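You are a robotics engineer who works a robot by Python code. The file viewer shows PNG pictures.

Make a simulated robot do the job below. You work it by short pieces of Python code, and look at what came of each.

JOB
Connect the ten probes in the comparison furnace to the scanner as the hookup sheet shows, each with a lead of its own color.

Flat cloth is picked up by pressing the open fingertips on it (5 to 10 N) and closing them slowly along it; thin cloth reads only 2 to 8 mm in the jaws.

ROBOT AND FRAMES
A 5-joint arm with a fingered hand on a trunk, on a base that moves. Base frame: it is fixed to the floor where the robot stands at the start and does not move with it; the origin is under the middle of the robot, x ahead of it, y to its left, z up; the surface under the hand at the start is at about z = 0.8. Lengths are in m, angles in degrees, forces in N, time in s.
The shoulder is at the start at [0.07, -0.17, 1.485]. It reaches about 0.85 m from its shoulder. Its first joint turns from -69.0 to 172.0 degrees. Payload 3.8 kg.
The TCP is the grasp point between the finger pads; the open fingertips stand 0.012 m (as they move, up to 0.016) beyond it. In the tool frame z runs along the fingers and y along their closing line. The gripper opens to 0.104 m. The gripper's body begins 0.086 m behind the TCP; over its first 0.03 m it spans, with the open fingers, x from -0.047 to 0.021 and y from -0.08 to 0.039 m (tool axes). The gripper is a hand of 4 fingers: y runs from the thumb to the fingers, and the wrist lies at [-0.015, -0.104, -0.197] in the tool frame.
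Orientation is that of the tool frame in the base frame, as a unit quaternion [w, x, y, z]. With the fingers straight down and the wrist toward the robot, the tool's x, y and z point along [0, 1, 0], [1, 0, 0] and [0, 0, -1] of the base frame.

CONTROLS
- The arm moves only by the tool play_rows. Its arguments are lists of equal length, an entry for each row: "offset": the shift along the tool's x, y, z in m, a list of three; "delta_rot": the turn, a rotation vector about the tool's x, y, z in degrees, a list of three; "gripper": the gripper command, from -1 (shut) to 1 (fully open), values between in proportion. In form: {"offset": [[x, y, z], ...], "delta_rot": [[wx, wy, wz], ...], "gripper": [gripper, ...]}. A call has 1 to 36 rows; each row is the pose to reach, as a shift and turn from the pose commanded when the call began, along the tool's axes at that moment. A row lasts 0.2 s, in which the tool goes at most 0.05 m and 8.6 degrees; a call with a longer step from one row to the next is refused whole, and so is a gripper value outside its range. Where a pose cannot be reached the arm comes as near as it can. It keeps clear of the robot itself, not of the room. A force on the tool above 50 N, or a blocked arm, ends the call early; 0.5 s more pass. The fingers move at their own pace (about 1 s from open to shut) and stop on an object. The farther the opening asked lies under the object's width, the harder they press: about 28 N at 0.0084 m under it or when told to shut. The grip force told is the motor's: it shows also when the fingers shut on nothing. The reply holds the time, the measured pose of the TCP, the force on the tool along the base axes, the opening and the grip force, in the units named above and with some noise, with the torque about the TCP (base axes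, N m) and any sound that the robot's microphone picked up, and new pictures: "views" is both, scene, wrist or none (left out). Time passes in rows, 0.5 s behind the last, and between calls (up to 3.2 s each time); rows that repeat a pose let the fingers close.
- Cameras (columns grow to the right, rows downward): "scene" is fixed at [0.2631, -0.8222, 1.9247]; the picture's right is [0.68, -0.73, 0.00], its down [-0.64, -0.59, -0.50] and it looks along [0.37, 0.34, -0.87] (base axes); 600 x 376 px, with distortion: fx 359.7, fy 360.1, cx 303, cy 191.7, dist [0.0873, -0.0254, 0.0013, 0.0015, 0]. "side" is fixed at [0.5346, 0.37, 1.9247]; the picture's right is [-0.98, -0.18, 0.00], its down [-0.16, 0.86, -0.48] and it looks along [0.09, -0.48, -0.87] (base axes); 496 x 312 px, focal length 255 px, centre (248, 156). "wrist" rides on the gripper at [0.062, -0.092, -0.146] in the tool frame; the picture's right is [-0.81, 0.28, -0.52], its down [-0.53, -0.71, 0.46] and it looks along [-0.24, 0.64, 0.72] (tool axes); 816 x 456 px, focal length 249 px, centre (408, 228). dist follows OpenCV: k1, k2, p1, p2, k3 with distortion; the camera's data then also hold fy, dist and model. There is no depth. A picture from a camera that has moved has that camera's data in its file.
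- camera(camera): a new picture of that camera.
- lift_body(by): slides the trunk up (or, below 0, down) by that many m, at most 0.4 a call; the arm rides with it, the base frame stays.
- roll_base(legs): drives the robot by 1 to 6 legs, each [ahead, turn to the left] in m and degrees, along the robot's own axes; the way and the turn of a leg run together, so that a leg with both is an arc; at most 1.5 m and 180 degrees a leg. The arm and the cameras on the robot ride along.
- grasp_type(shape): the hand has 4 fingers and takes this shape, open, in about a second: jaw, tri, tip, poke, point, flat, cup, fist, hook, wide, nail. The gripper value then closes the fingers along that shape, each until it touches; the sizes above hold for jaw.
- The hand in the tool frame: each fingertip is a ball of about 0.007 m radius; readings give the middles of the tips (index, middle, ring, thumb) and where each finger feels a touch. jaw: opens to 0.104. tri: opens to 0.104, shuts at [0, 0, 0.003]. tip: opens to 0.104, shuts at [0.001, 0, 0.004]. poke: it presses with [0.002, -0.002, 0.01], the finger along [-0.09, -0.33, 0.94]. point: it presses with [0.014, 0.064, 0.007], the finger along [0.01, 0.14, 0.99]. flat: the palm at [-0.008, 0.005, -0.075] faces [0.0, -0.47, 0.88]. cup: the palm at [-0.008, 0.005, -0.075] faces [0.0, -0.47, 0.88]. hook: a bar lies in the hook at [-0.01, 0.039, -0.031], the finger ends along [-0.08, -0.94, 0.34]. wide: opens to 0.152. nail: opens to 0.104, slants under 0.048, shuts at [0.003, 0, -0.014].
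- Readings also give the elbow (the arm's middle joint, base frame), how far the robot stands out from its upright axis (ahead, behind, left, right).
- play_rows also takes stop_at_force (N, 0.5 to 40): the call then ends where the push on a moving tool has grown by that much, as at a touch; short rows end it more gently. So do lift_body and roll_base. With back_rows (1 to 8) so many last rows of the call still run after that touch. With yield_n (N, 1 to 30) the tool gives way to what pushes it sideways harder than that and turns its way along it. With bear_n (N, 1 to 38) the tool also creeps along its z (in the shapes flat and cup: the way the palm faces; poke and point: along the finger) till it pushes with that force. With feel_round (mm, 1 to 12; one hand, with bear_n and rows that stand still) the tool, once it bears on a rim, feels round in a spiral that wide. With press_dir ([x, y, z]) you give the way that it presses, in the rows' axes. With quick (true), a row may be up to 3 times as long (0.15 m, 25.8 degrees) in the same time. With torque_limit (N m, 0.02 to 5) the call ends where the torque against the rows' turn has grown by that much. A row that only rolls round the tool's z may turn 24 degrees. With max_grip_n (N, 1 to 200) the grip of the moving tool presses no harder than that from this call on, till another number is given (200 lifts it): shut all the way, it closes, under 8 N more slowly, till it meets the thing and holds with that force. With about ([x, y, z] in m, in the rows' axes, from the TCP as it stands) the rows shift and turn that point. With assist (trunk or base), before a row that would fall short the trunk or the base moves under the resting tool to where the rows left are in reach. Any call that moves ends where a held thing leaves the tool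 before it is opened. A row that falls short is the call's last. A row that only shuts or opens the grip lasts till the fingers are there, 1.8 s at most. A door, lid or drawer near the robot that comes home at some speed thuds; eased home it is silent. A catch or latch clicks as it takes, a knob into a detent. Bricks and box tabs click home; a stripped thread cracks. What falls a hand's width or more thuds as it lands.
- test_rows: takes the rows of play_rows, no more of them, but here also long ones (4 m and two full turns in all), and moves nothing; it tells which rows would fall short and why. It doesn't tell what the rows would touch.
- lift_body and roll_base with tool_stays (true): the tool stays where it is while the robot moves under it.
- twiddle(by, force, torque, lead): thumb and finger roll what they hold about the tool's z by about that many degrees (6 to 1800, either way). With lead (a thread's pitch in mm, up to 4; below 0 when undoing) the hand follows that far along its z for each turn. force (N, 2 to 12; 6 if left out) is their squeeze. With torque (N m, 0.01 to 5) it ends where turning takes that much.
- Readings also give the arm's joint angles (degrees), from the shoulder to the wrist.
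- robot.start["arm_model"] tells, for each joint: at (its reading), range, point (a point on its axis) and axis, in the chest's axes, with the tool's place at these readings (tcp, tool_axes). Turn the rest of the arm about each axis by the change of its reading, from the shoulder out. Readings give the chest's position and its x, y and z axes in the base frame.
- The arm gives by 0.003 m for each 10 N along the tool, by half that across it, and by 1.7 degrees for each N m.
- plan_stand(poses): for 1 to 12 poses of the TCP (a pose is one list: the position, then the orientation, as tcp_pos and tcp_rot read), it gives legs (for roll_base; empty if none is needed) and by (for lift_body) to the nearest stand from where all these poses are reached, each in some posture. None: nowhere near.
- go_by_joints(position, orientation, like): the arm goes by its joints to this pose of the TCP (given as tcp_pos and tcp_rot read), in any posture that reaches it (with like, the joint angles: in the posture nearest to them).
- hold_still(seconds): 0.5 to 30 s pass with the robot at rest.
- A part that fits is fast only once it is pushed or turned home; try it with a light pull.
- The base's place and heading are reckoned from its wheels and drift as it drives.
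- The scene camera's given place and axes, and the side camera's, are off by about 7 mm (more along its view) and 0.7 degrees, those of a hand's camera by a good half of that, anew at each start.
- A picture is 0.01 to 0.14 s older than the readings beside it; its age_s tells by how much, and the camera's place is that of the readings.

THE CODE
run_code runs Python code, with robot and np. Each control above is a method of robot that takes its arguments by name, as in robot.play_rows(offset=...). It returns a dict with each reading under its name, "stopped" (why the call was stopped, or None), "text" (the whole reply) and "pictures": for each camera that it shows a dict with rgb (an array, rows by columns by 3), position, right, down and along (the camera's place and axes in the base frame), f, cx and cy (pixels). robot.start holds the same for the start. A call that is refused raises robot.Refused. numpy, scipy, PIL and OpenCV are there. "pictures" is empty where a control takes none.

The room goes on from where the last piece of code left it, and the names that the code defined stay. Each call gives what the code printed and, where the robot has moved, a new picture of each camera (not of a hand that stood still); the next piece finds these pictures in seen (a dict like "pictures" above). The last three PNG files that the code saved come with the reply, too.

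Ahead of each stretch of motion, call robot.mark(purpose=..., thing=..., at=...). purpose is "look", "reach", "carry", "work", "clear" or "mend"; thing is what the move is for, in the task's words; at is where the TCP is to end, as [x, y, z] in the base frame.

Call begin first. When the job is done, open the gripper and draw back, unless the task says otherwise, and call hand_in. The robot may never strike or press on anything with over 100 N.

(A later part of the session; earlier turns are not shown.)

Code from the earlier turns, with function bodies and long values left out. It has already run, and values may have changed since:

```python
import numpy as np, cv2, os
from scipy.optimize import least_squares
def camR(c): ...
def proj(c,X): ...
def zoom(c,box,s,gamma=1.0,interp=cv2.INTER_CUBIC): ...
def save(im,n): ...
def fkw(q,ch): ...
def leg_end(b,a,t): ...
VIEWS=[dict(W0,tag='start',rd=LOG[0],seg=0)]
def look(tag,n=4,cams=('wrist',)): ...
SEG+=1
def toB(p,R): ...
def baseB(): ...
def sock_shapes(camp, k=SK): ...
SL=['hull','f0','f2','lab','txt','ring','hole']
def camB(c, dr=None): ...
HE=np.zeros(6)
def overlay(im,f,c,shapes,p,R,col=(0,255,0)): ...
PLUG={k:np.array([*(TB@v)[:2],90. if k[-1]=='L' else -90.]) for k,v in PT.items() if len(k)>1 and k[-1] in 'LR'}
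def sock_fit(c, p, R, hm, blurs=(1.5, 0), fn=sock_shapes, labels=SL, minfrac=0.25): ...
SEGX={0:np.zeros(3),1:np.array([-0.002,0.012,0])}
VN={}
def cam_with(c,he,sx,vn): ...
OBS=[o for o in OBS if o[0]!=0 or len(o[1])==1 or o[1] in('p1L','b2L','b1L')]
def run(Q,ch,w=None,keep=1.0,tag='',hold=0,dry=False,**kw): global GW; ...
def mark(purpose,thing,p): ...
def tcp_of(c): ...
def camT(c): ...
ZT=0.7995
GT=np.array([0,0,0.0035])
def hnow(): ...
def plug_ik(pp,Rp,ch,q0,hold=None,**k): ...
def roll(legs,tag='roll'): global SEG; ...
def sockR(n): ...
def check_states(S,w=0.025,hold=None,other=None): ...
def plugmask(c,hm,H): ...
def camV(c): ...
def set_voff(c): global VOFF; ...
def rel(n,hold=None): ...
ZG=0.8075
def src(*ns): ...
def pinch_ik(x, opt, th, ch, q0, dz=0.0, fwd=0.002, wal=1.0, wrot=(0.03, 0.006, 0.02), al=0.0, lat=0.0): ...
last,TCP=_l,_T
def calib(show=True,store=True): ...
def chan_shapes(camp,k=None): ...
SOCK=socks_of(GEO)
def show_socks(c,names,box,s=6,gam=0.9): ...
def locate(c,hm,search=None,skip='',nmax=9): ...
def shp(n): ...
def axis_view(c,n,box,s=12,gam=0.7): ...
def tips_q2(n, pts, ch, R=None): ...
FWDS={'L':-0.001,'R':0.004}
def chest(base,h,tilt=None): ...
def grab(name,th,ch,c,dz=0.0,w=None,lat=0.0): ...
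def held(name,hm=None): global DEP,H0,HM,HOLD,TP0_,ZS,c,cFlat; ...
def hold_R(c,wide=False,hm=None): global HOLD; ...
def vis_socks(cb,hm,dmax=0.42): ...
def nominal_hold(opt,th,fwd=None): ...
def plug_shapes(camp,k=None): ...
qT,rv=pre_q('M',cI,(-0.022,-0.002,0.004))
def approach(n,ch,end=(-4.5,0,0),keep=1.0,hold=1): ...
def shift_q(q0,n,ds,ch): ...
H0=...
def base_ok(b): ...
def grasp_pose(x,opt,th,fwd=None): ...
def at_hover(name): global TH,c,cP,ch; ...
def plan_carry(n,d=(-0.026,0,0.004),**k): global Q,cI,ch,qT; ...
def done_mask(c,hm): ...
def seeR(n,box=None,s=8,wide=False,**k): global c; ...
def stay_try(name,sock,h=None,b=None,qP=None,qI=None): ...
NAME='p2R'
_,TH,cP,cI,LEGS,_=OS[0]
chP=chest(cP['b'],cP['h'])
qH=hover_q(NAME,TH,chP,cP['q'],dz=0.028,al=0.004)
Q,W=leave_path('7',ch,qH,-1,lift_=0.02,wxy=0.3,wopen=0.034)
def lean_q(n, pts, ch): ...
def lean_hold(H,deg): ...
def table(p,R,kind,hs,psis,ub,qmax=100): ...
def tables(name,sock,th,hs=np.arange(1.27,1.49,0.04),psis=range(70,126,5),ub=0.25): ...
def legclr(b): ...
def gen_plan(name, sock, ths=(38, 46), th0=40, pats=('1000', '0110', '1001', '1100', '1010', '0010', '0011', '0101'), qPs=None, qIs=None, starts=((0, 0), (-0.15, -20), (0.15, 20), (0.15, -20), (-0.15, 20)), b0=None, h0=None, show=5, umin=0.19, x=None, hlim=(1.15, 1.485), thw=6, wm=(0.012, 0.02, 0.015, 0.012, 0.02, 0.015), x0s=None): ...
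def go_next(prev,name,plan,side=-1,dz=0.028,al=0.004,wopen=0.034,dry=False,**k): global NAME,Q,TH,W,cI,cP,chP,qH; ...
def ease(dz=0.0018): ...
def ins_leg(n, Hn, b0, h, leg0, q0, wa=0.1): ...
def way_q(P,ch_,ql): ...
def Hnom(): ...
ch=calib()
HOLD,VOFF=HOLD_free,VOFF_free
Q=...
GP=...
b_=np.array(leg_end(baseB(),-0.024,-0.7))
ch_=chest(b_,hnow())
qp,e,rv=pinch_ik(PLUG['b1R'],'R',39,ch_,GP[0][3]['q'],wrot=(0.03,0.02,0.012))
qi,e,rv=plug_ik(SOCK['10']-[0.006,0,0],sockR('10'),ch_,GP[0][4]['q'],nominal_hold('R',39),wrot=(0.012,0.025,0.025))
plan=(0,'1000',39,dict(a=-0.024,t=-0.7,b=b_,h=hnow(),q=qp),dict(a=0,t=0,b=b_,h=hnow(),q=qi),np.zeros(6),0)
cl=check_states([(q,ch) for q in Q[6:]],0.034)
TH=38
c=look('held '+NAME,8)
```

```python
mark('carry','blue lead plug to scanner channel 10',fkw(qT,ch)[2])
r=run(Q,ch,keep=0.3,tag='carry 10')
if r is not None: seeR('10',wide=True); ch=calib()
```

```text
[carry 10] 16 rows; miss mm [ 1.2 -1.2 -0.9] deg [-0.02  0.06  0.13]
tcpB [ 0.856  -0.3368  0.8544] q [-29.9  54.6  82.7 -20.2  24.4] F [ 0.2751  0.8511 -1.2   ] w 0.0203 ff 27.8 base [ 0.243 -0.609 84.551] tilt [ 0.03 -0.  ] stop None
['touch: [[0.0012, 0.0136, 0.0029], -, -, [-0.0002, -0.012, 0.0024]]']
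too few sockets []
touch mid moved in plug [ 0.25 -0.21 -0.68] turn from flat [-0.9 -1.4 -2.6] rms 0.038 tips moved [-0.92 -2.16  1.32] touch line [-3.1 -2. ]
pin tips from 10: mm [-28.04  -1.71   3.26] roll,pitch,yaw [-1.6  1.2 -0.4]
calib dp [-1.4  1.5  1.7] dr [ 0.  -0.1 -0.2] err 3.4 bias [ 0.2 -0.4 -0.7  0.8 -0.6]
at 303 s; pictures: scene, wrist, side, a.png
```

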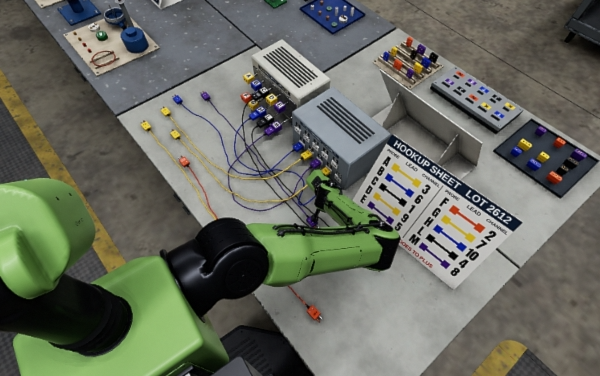

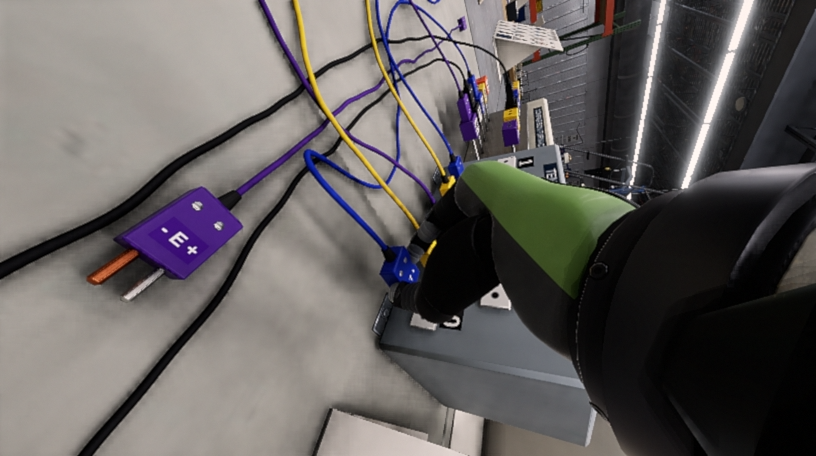

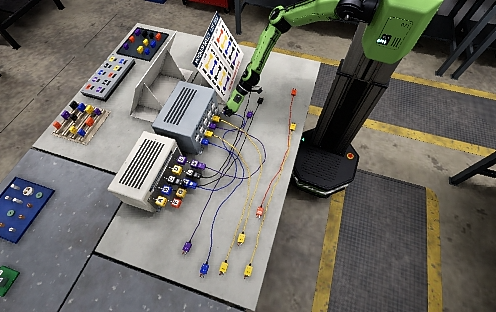

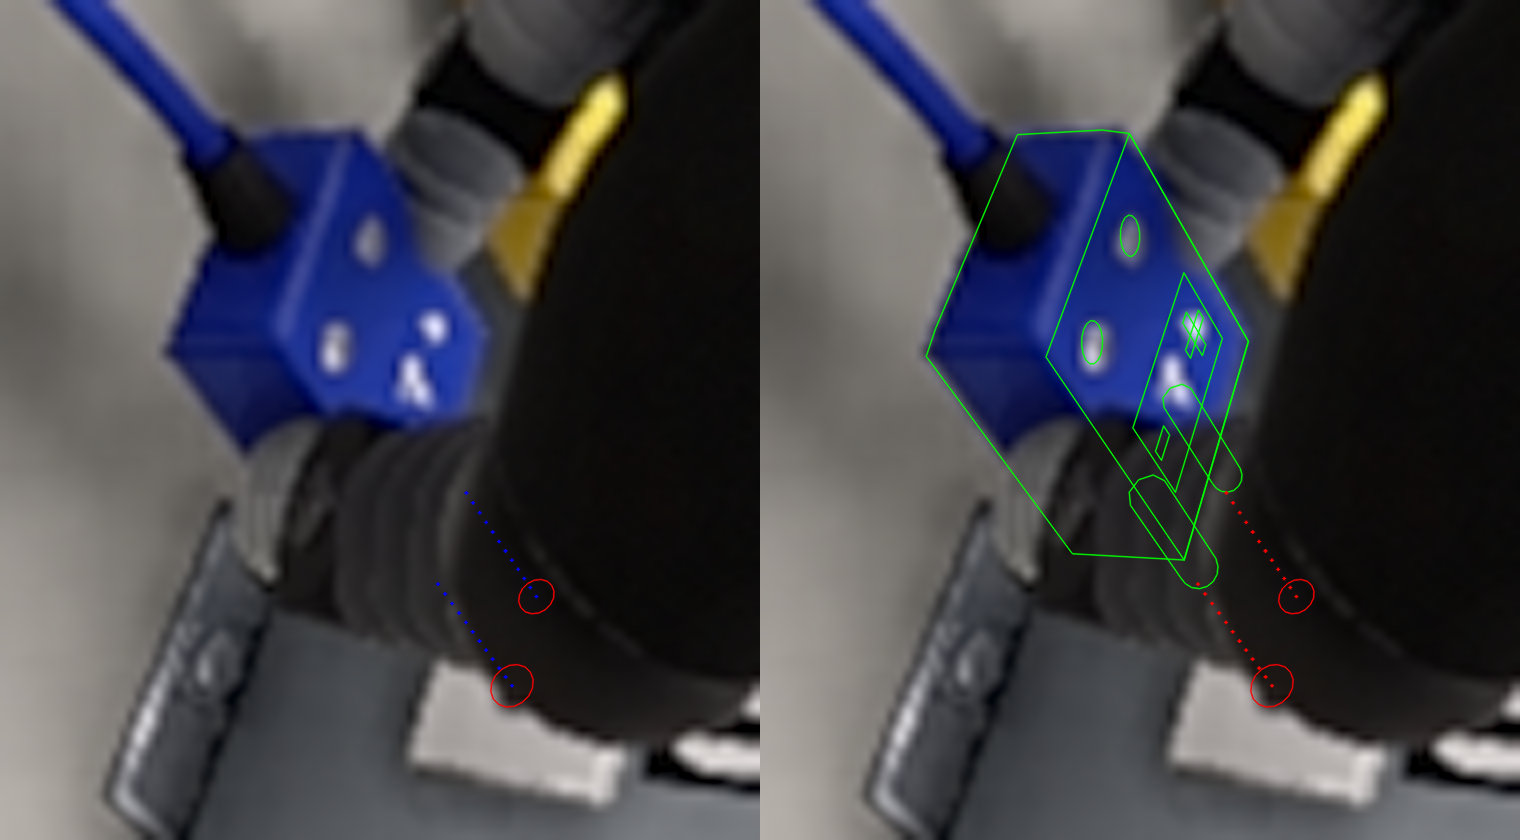

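```python
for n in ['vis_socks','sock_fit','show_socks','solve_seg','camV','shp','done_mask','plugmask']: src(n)
save(zoom(c,(350,130,620,456),4) if False else cv2.resize(c['rgb'][130:456,350:620].astype(np.uint8),None,fx=4,fy=4,interpolation=cv2.INTER_CUBIC),'a.png')
```

```text
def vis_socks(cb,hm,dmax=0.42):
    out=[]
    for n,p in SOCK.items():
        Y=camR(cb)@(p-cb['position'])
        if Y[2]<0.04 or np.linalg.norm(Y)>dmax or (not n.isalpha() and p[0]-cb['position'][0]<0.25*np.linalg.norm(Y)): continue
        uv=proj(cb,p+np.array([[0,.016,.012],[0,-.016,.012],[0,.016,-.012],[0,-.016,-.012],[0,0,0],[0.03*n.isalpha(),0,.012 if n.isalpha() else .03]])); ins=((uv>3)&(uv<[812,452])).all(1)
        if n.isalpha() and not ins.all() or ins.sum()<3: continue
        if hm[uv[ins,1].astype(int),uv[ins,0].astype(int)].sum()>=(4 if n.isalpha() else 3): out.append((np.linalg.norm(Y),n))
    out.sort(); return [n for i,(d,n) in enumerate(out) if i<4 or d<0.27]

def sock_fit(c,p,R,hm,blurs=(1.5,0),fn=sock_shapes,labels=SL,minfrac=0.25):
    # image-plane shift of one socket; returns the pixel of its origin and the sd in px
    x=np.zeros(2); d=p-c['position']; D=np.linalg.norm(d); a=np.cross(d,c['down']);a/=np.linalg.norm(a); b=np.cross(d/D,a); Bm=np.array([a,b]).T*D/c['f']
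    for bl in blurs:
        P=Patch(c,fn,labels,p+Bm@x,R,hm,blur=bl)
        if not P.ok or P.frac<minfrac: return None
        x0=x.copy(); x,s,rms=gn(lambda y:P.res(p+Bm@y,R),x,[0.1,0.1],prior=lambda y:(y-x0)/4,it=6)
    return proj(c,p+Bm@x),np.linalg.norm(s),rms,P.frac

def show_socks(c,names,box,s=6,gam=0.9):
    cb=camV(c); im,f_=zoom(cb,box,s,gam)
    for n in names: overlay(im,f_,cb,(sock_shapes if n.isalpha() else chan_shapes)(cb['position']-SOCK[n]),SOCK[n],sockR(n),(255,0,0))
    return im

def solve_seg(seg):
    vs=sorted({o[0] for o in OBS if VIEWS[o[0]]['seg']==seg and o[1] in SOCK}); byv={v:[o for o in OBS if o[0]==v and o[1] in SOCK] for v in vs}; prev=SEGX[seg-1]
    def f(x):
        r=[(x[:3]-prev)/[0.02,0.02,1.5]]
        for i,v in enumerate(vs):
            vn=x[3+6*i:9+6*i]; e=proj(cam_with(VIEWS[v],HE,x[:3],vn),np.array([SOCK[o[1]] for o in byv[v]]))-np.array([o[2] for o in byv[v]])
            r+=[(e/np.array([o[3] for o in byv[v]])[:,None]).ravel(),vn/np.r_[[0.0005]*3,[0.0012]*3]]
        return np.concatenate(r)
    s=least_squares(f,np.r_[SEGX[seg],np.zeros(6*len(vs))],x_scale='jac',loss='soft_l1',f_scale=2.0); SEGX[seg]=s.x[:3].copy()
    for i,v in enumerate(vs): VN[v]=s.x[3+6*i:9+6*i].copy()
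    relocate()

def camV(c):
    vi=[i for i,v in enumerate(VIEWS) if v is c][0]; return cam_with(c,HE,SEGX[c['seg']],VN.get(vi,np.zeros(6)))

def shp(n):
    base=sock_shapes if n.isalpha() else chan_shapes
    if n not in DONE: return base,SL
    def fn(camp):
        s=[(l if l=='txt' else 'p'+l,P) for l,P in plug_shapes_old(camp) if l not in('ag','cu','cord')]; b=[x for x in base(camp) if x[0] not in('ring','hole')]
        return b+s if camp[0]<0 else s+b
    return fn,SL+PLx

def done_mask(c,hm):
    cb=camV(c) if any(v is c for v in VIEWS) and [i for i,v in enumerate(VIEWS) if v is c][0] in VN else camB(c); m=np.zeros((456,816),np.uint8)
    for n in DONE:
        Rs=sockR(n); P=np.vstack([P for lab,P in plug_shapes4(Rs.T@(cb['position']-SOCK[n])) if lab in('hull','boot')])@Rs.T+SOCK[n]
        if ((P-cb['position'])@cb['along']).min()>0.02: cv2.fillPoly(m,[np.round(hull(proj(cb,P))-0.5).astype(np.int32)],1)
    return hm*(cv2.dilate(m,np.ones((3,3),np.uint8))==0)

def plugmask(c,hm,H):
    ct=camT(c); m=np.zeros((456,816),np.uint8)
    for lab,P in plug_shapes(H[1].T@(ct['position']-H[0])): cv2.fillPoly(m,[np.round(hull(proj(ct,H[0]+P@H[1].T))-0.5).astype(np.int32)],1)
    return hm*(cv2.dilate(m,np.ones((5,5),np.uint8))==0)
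at 303 s; pictures: a.png
```

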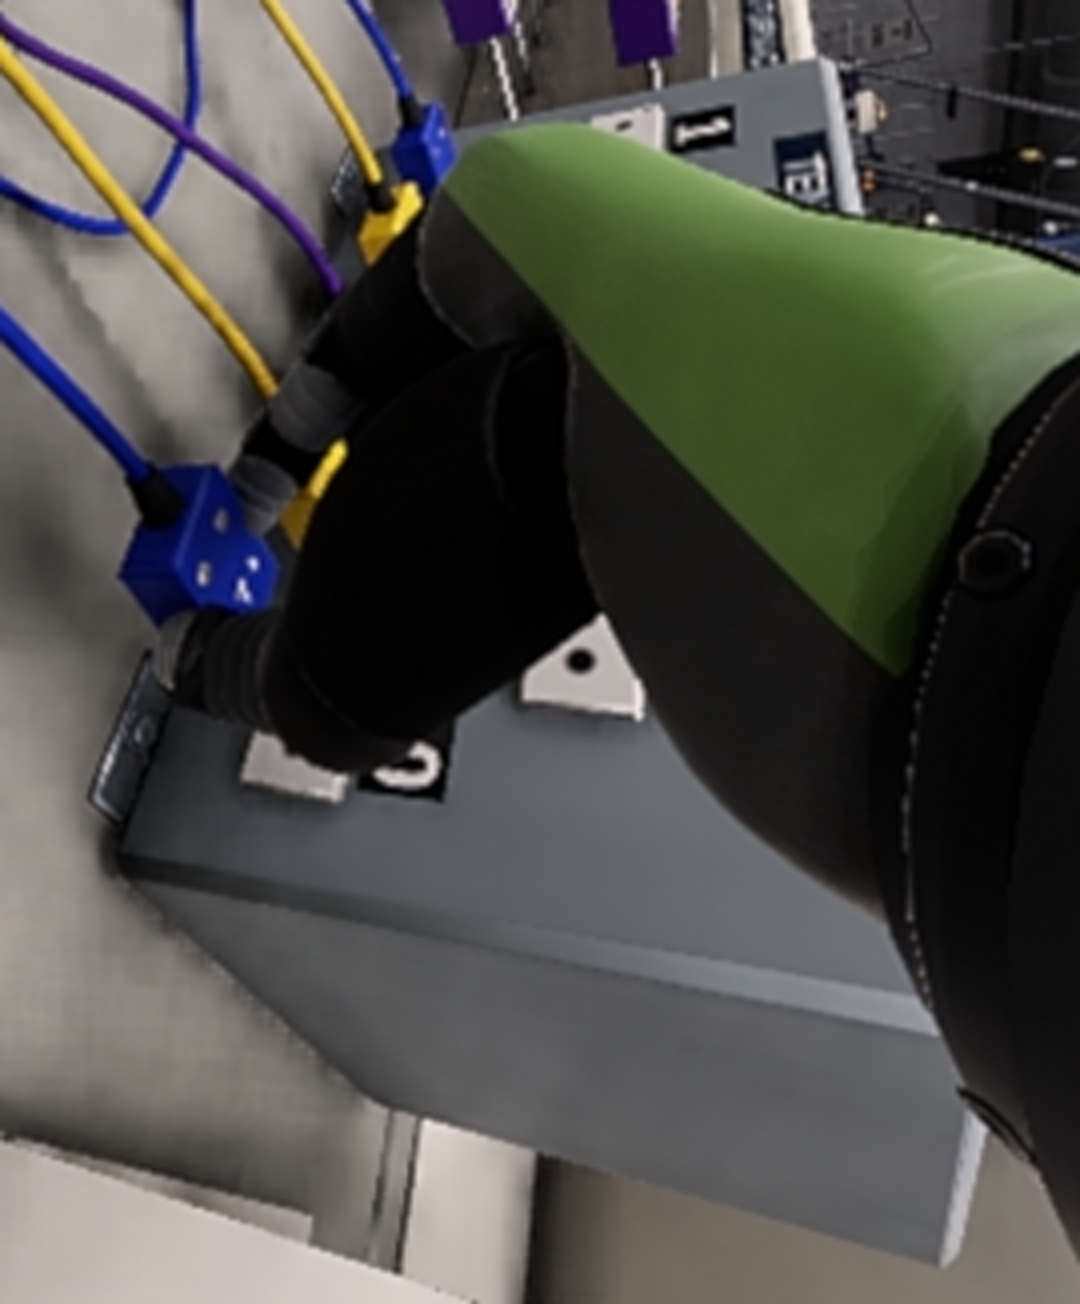

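```python
_vis0=vis_socks; FORCE=[]
def vis_socks(cb,hm,dmax=0.42): return list(FORCE) if FORCE else _vis0(cb,hm,dmax)
sock_fit.__defaults__=((1.5,0),sock_shapes,SL,0.15)
hmx=done_mask(c,plugmask(c,HM,HOLD))
for n in ['10','5','1','M','E']:
    fn,lb=shp(n); r_=sock_fit(camB(c),SOCK[n],sockR(n),hmx,blurs=(1.2,0),fn=fn,labels=lb); print(n,None if r_ is None else (r_[0]-proj(camB(c),SOCK[n]),r_[1:]))
FORCE[:]=['10','5','1','M']; locate(c,hmx,search=False); FORCE.clear()
set_voff(c); rel('10'); save(np.hstack([show_socks(c,['10','5'],(395,270,525,345),7),cv2.resize(show_socks(c,['1','M','E'],(450,95,550,180),6),(618,525))]),'a.png')
```

```text
10 None
5 (array([0.8946, 0.0919]), (np.float64(0.08321192321326366), np.float32(0.047864035), np.float64(0.18332381496287836)))
1 (array([0.4879, 0.4492]), (np.float64(0.1042300916284114), np.float32(0.028892795), np.float64(0.22510822510822512)))
M (array([0.6332, 1.0008]), (np.float64(0.1725539302144061), np.float32(0.09365367), np.float64(0.48216833095577744)))
E (array([0.4661, 0.3703]), (np.float64(0.13978269868482918), np.float32(0.0682579), np.float64(0.9663461538461539)))
located: shift [-1.5 -0.8  0. ] view [-0.  -0.  -0.3 -0.3  0.4  0. ] px {'5': 0.03, '1': 0.15, 'M': 0.36}
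pin tips from 10: mm [-29.57  -2.6    2.9 ] roll,pitch,yaw [-1.6  1.2 -0.4]
at 303 s; pictures: a.png
```

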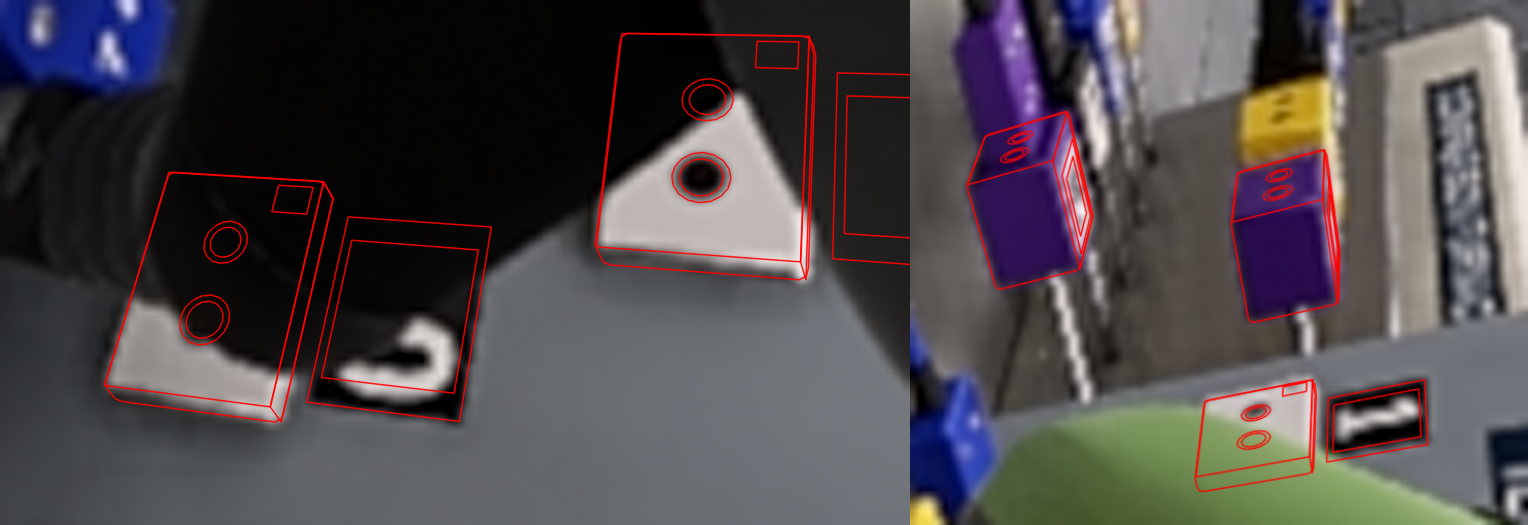

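```python
from scipy.ndimage import map_coordinates
def mkpatch(c0,box,P0,nrm):
    cb=camV(c0); x,y=np.meshgrid(np.arange(box[0],box[2])+0.5,np.arange(box[1],box[3])+0.5); d=np.stack([(x-cb['cx'])/cb['f'],(y-cb['cy'])/cb['f'],np.ones_like(x)],-1).reshape(-1,3)@camR(cb)
    X=cb['position']+d*(((np.array(P0)-cb['position'])@nrm)/(d@nrm))[:,None]; return X,samp(c0,proj(cb,X)),(x.ravel()-x.mean(),y.ravel()-y.mean())
def samp(c_,uv,bl=0.7):
    im=cv2.GaussianBlur(c_['rgb'].astype(np.float32),(0,0),bl); return np.stack([map_coordinates(im[...,k],[uv[:,1]-0.5,uv[:,0]-0.5],order=1,mode='nearest') for k in range(3)],-1)/255
def track(c1,patches,hm,extra=True):
    vi=[i for i,v in enumerate(VIEWS) if v is c1][0]; VN.setdefault(vi,np.zeros(6)); cb=camV(c1); obs=[]
    for nm,(X,I0,(gx,gy)) in patches.items():
        uv=proj(cb,X); ok=(uv>2).all(1)&(uv<[814,454]).all(1); ok[ok]=hm[uv[ok,1].astype(int),uv[ok,0].astype(int)]>0
        if ok.mean()<0.5: print(nm,'hidden'); continue
        def f(s):
            I=samp(c1,uv[ok]+s); r=[]
            for k in range(3):
                A=np.c_[I0[ok,k],np.ones(ok.sum()),gx[ok],gy[ok]]; r.append(I[:,k]-A@np.linalg.lstsq(A,I[:,k],rcond=None)[0])
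            return np.concatenate(r)
        s0=min([np.array([a,b],float) for a in(-2,0,2) for b in(-2,0,2)],key=lambda s:(f(s)**2).sum()); s=least_squares(f,s0+0.01,diff_step=None,jac=lambda s:np.stack([(f(s+d)-f(s-d))/0.4 for d in np.eye(2)*0.2],1),max_nfev=12)
        rms=np.sqrt((s.fun**2).mean()); Xc=X[ok].mean(0); obs.append((nm,Xc,proj(cb,Xc)+s.x,0.2)); print(nm,'shift',s.x.round(2),'rms',round(float(rms),3),'sd',(np.sqrt(np.diag(np.linalg.inv(s.jac.T@s.jac)))*rms*3).round(2))
    if extra: obs+=[(o[1],SOCK[o[1]],o[2],o[3]) for o in OBS if o[0]==vi]
    g=lambda vn:np.r_[((proj(cam_with(c1,HE,SEGX[c1['seg']],vn),np.array([o[1] for o in obs]))-np.array([o[2] for o in obs]))/np.array([o[3] for o in obs])[:,None]).ravel(),vn/np.r_[[0.0008]*3,[0.002]*3]]
    VN[vi]=least_squares(g,VN[vi],x_scale='jac',loss='soft_l1',f_scale=2.0).x; print('view',(VN[vi]*1000).round(1),{o[0]:round(float(np.linalg.norm(proj(camV(c1),o[1])-o[2])),2) for o in obs})
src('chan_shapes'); print(camV(c).keys())
cRef=c; EZ_=np.array([0,0,1.]); EU_=np.array([1.,0,0])
PT={'foot':mkpatch(c,(368,308,392,346),[0,0,ZT+0.002],EZ_),'p1R':mkpatch(c,(155,198,228,258),[0,0,ZT+0.0126],EZ_),'sheet':mkpatch(c,(318,400,352,425),[0,0,ZT+0.001],EZ_)}
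print({k:v[0].mean(0).round(3) for k,v in PT.items()})
```

```text
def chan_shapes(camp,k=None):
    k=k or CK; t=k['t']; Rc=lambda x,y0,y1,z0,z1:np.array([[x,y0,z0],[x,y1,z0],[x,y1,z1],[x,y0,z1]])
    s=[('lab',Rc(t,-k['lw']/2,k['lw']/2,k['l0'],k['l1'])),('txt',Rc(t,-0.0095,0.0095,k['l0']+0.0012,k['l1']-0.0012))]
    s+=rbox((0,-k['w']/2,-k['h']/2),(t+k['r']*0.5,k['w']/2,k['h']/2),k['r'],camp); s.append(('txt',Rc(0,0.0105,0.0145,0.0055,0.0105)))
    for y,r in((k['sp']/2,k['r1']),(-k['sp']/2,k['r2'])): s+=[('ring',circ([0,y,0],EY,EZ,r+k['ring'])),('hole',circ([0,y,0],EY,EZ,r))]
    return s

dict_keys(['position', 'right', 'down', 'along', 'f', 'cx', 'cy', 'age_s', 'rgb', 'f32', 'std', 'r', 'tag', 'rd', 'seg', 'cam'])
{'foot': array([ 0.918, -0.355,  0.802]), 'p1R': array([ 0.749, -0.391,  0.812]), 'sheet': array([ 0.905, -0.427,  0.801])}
at 303 s; pictures: none, as the robot has not moved
```

```python
def seeT(n,force,PT,s=8,wide=False):
    global c
    c=look('at '+n,8); hmx=done_mask(c,plugmask(c,HM,HOLD)); s0=SEGX[SEG].copy(); FORCE[:]=force
    try: locate(c,hmx,search=False)
    finally: FORCE.clear()
    track(c,PT,hmx); hold_R(c,wide=wide); set_voff(c); tp,rv=rel(n); u=proj(camT(c),HOLD[0]).astype(int)
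    save(axis_view(c,n,(u[0]-50,u[1]-55,u[0]+45,u[1]+50),s),'a.png'); return tp
ch=calib()
mark('carry','blue lead plug to scanner channel 10',SOCK['10']-[0.03,0,0])
approach('10',ch,end=(-4.5,0,0)); seeT('10',['1','2','M','E','5'],PT); ch=calib()
```

```text
calib dp [-1.4  1.5  1.7] dr [ 0.  -0.1 -0.2] err 3.4 bias [ 0.2 -0.4 -0.7  0.8 -0.6]
pin tips from 10: mm [-29.57  -2.6    2.9 ] roll,pitch,yaw [-1.6  1.2 -0.4]
end turn [-0.  0.  0.]
[line up 10] 7 rows; miss mm [-0.5  2.1 -1. ] deg [ 0.07  0.06 -0.17]
tcpB [ 0.8789 -0.3334  0.8498] q [-26.6  53.6  75.9 -14.4  22.2] F [-0.0623 -0.9198 -0.8   ] w 0.0203 ff 27.7 base [ 0.242 -0.61  84.554] tilt [ 0.03 -0.01] stop None
['touch: [[0.0013, 0.0135, 0.0038], -, -, [-0.0002, -0.0122, 0.0018]]']
located: shift [0.5 0.6 0.2] view [ 0.2 -0.2  0.1  0.1 -0.  -0.4] px {'1': 0.04, 'M': 0.36, 'E': 0.02}
foot shift [ 1.42 -0.7 ] rms 0.024 sd [0.04 0.07]
p1R shift [9.09 3.69] rms 0.05 sd [0.04 0.03]
sheet shift [ 2.79 -1.44] rms 0.029 sd [0.06 0.05]
view [-2.1 -0.7  0.3  0.   0.4 -3.9] {'foot': 0.22, 'p1R': 0.21, 'sheet': 0.49, '1': 0.24, 'M': 0.31, 'E': 0.05}
touch mid moved in plug [ 0.47 -0.3  -0.87] turn from flat [-1.  -1.4 -2.4] rms 0.035 tips moved [-0.18  0.09  0.04] touch line [-1.1 -4.8]
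pin tips from 10: mm [-5.12  1.11 -0.32] roll,pitch,yaw [-0.   0.1  0.3]
calib dp [-0.2  0.2  2.4] dr [-0.1 -0.1  0. ] err 2.2 bias [ 0.7 -0.8 -0.8  0.6 -1. ]
at 304 s; pictures: scene, wrist, side, a.png
```

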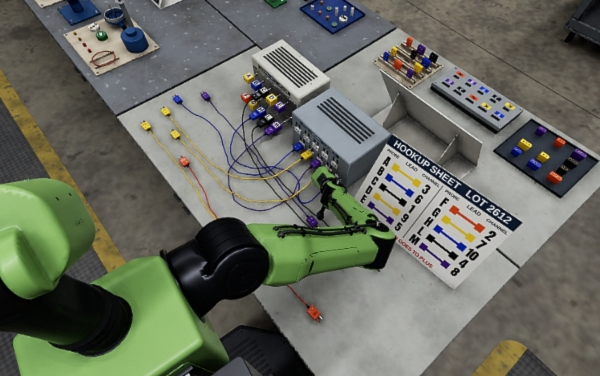

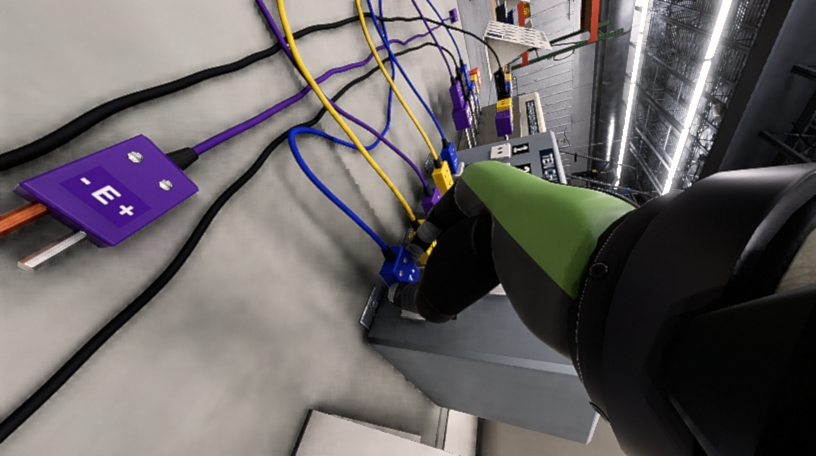

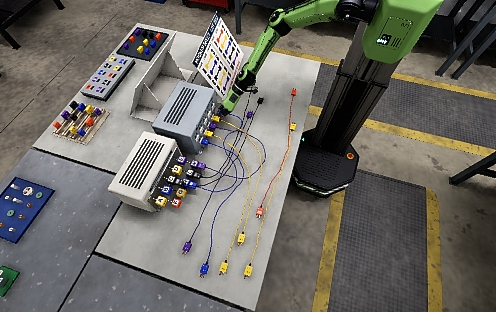

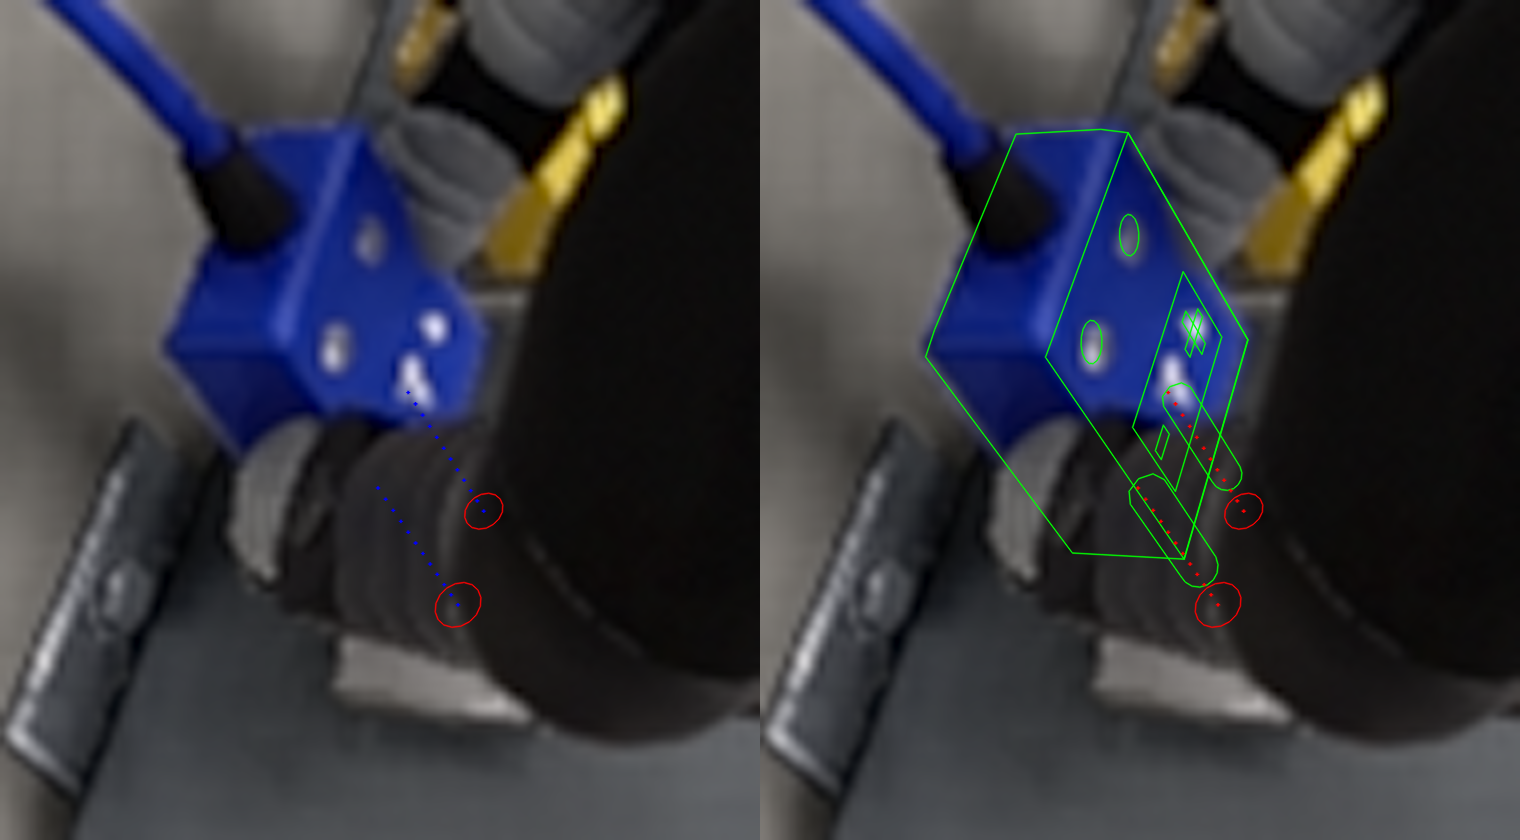

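```python
cb=camV(c); im,f_=zoom(cb,(390,290,460,335),14,0.9); raw=im.copy(); overlay(im,f_,cb,chan_shapes(cb['position']-SOCK['10']),SOCK['10'],sockR('10'),(255,0,0)); save(np.vstack([raw,im]),'a.png')
```

```text
at 304 s; pictures: a.png
```

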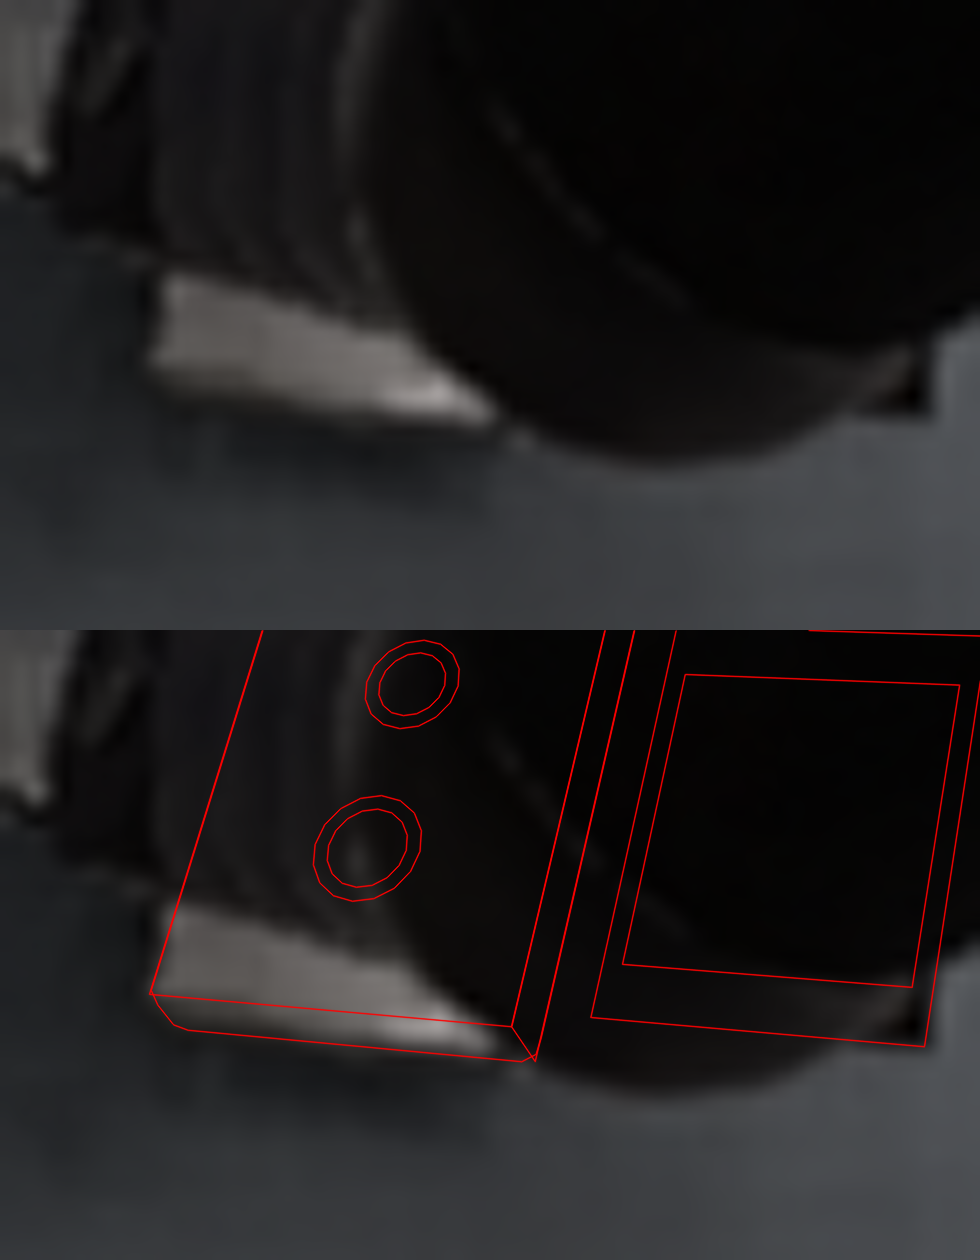

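```python
HOLD_free=HOLD; VOFF_free=VOFF.copy()
mark('work','blue lead plug into scanner channel 10',SOCK['10'])
Q=tips_q2('10',[(-4.2,0.1,0.1),(-3,0.1,0.1),(-1.7,0.1,0.1),(-0.2,0.1,0.1),(1.6,0.1,0.1),(3.3,0.1,0.1)],ch); r=run(Q,ch,tag='feed 10')
seeT('10',['1','2','M','E'],PT)
```

```text
[feed 10] 6 rows; miss mm [-1.4 -0.6  2.2] deg [-0.01 -0.19 -0.09]
tcpB [ 0.8876 -0.3345  0.8523] q [-26.1  53.8  74.1 -12.7  22.2] F [-2.7909  0.3751  0.3   ] w 0.0203 ff 27.7 base [ 0.244 -0.612 84.749] tilt [-0.01 -0.  ] stop None
['touch: [[0.0, 0.0129, 0.0026], -, -, [0.0021, -0.0117, 0.0021]]']
located: shift [-0.3 -0.3 -0. ] view [-0.2 -0.  -0.9 -0.7  0.9  0.3] px {'1': 0.12, 'M': 0.37, 'E': 0.06}
foot shift [0.01 0.57] rms 0.025 sd [0.04 0.08]
p1R shift [-0.23  2.03] rms 0.04 sd [0.04 0.03]
sheet shift [-0.12  0.82] rms 0.033 sd [0.06 0.05]
view [-0.4  0.5 -0.6 -0.8  2.  -0.7] {'foot': 0.04, 'p1R': 0.09, 'sheet': 0.24, '1': 0.2, 'M': 0.29, 'E': 0.08}
touch mid moved in plug [ 0.96 -0.23 -0.2 ] turn from flat [ 1.1 -1.4 -6.3] rms 0.037 tips moved [-1.18 -2.16 -0.59] touch line [-0.2  0.5]
pin tips from 10: mm [ 1.26 -1.16  0.52] roll,pitch,yaw [ 2.6 -0.2 -3.8]
at 306 s; pictures: scene, wrist, side, a.png
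```

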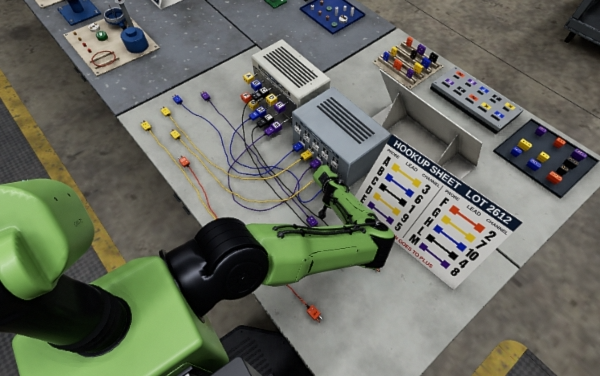

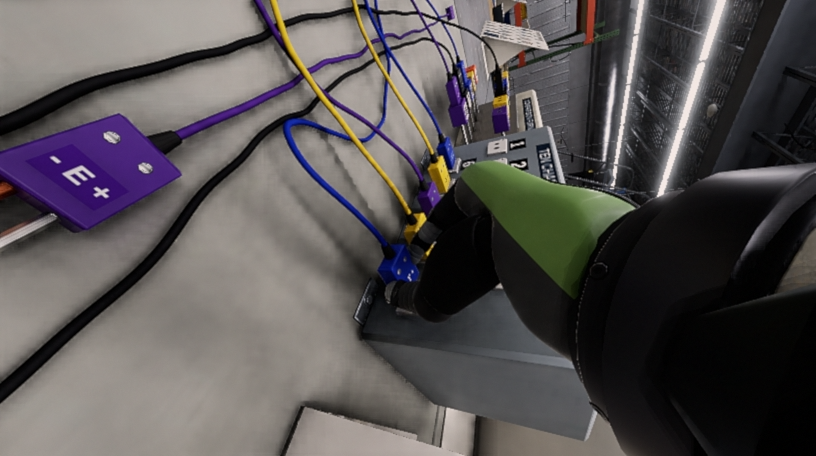

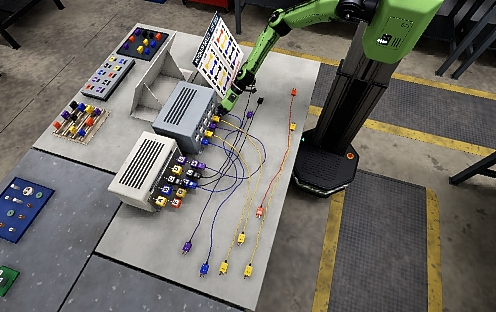

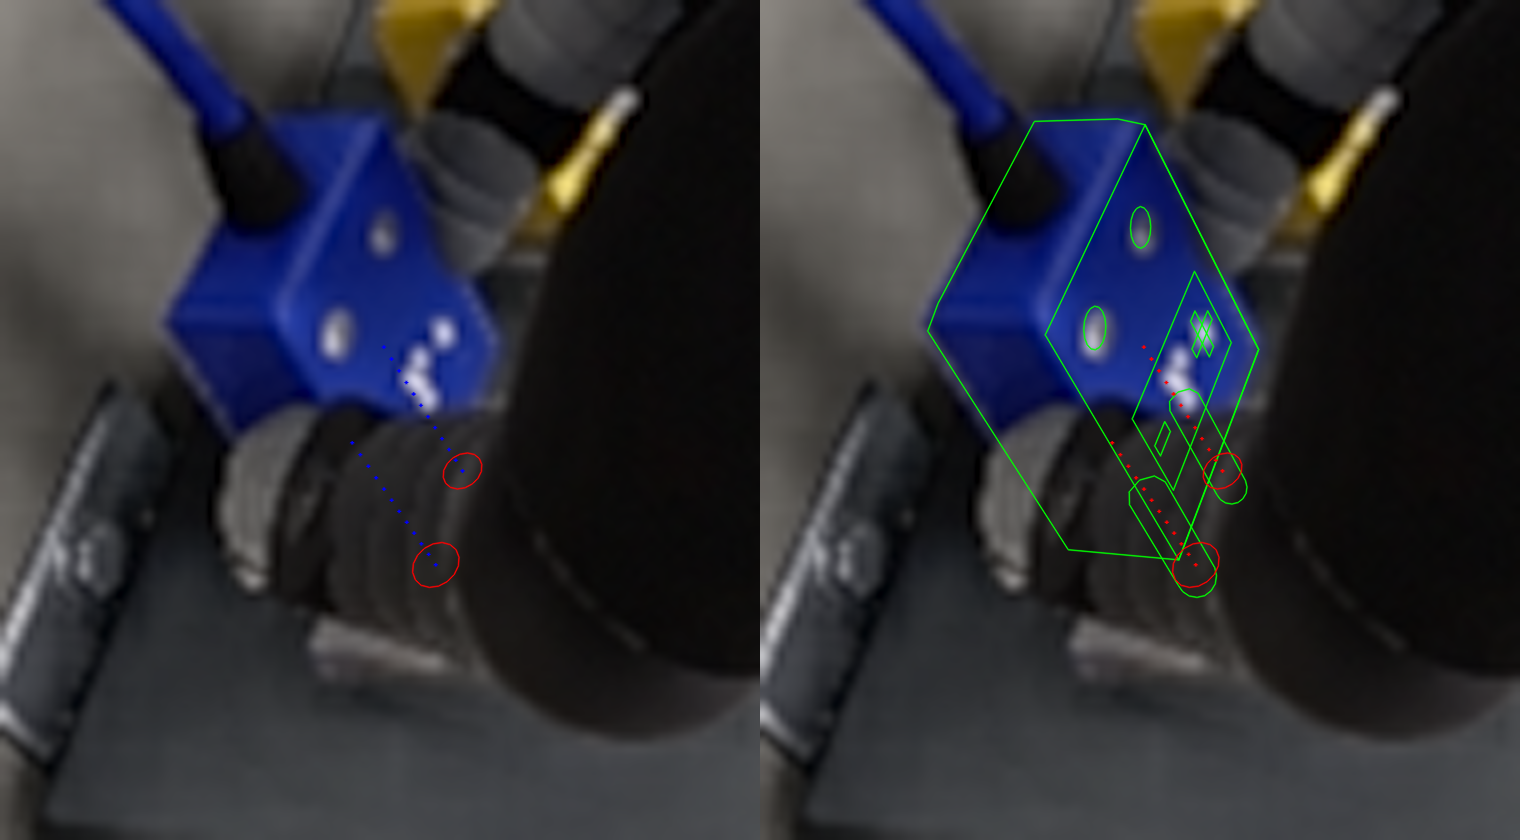

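```python
HOLD,VOFF=HOLD_free,VOFF_free
Q=tips_q2('10',[(3.6,-0.9,-0.4),(4.6,-1.3,-0.6),(5.8,-1.3,-0.6)],ch,R=sockR('10')); r=run(Q,ch,tag='feed 10b')
seeT('10',['1','2','M','E'],PT)
```

```text
[feed 10b] 3 rows; miss mm [-4.   0.9  2.8] deg [ 0.01 -0.06  0.43]
tcpB [ 0.8875 -0.3342  0.8522] q [-26.3  54.   74.  -12.3  22.5] F [-6.7213  0.2727  0.5   ] w 0.0205 ff 28.4 base [ 0.244 -0.612 84.719] tilt [-0.04  0.  ] stop None
['touch: [[-0.0003, 0.0146, 0.0034], -, -, [0.002, -0.0121, 0.0021]]']
located: shift [ 0.3 -0.  -0. ] view [ 0.3 -0.1  0.2  0.1 -0.2 -0.8] px {'1': 0.05, 'M': 0.31, 'E': 0.06}
foot shift [0.91 0.1 ] rms 0.034 sd [0.06 0.09]
p1R shift [4.1 3. ] rms 0.047 sd [0.04 0.03]
sheet shift [ 1.6  -0.21] rms 0.032 sd [0.06 0.05]
view [-0.8 -0.1  0.4  0.6  1.2 -3.1] {'foot': 0.04, 'p1R': 0.05, 'sheet': 0.1, '1': 0.12, 'M': 0.22, 'E': 0.06}
touch mid moved in plug [ 1.02 -0.28 -0.34] turn from flat [ 0.7  0.3 -6. ] rms 0.04 tips moved [-1.   -1.26 -1.62] touch line [ 1.2 -0.3]
pin tips from 10: mm [ 1.99 -0.45  0.53] roll,pitch,yaw [ 2.2  1.6 -3.2]
at 307 s; pictures: scene, wrist, side, a.png
```

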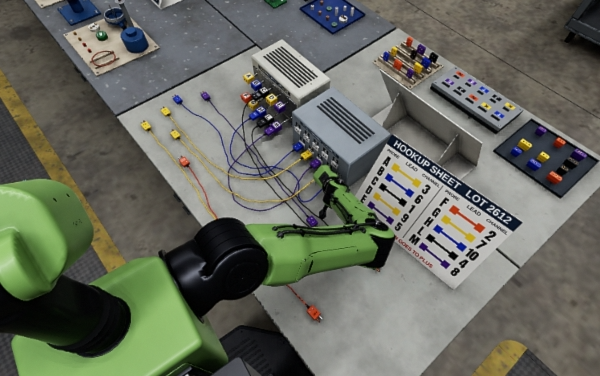

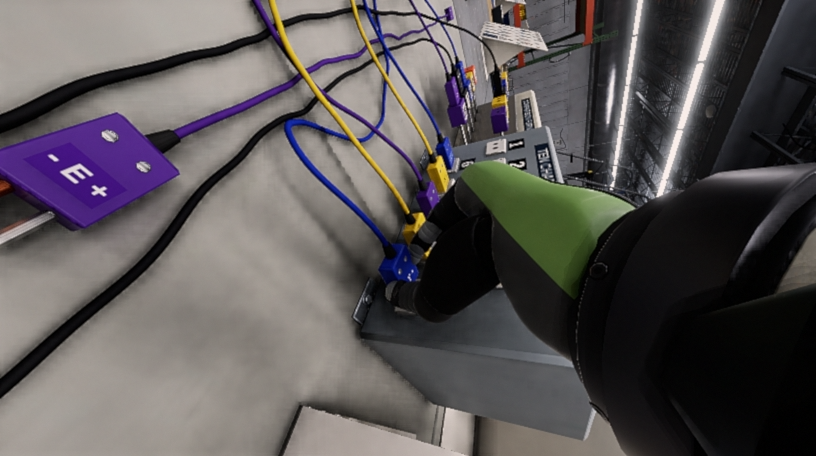

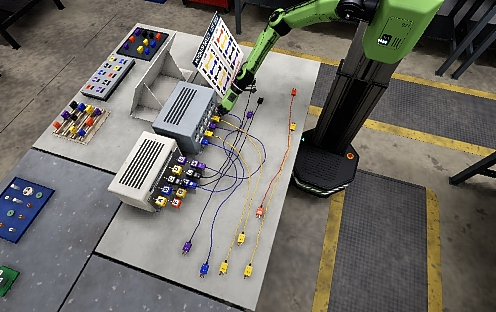

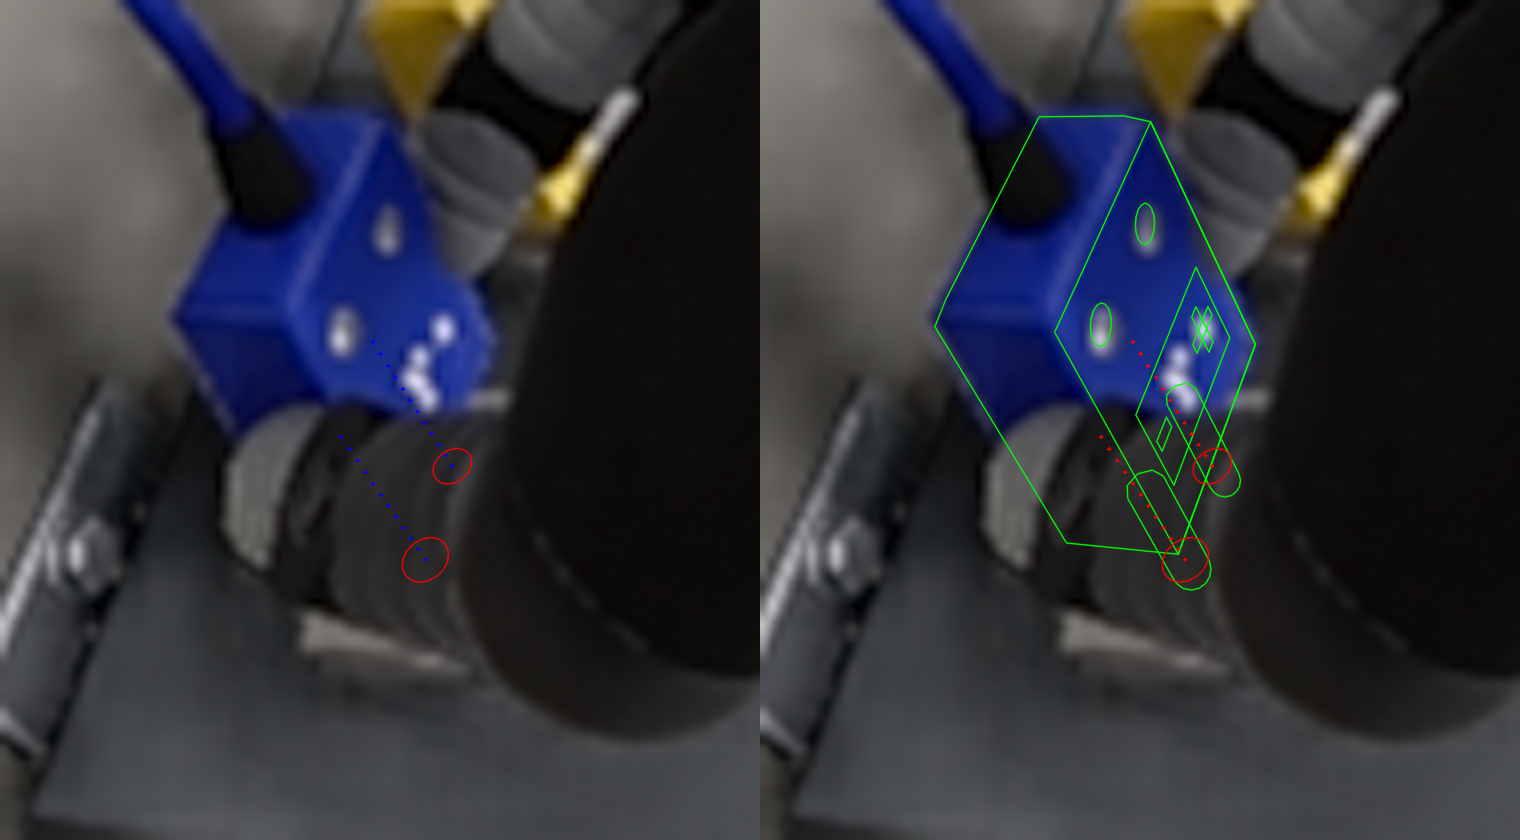

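```python
def recentre(lat=-0.0001):
    global TP0_
    r_=H0[1].T@(GT-camT(cFlat)['position']); r_/=np.linalg.norm(r_); d=(lat-TP0_[1])/r_[1]; TP0_=TP0_+d*r_; print('ray',r_.round(2),'shift',round(d*1000,1),'touch mid',(TP0_*1000).round(1))
recentre(); hold_R(c); set_voff(c); rel('10')
# the same for the two earlier looks
cN=c
for v in VIEWS[-3:-1]:
    hold_R(v); cb=camV(v); ct=camT(v); tipT=HOLD[0]+HOLD[1]@[0.0145,0,0]; pv=cb['position']+camR(cb).T@camR(ct)@(tipT-ct['position']); print('tips',((pv-SOCK['10'])*1000).round(2))
    if v is VIEWS[-3]: HOLD_free=HOLD; p_,R_=toB(*tcp_of(v)); VOFF_free=pv-(p_+R_@tipT)
print(VOFF_free*1000)
```

```text
ray [ 0.75  0.47 -0.46] shift 3.2 touch mid [-15.9  -0.1   3.5]
touch mid moved in plug [-0.32  0.15  0.41] turn from flat [ 0.7  0.7 -5.8] rms 0.04 tips moved [-1.07 -0.79  0.55] touch line [ 1.4 -0.2]
pin tips from 10: mm [ 0.89 -1.2   1.08] roll,pitch,yaw [ 2.1  1.9 -3. ]
touch mid moved in plug [-0.74  0.13 -0.16] turn from flat [-1.  -0.8 -2.1] rms 0.034 tips moved [0.75 1.36 1.52] touch line [-0.7 -4.8]
tips [-4.83  1.49 -0.01]
touch mid moved in plug [-0.38  0.19  0.52] turn from flat [ 1.  -1.  -6.1] rms 0.037 tips moved [-1.1  -2.12 -0.61] touch line [0.1 0.6]
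tips [ 0.46 -2.09  0.9 ]
[ 0.2227 -0.1715  0.1031]
at 307 s; pictures: none, as the robot has not moved
```

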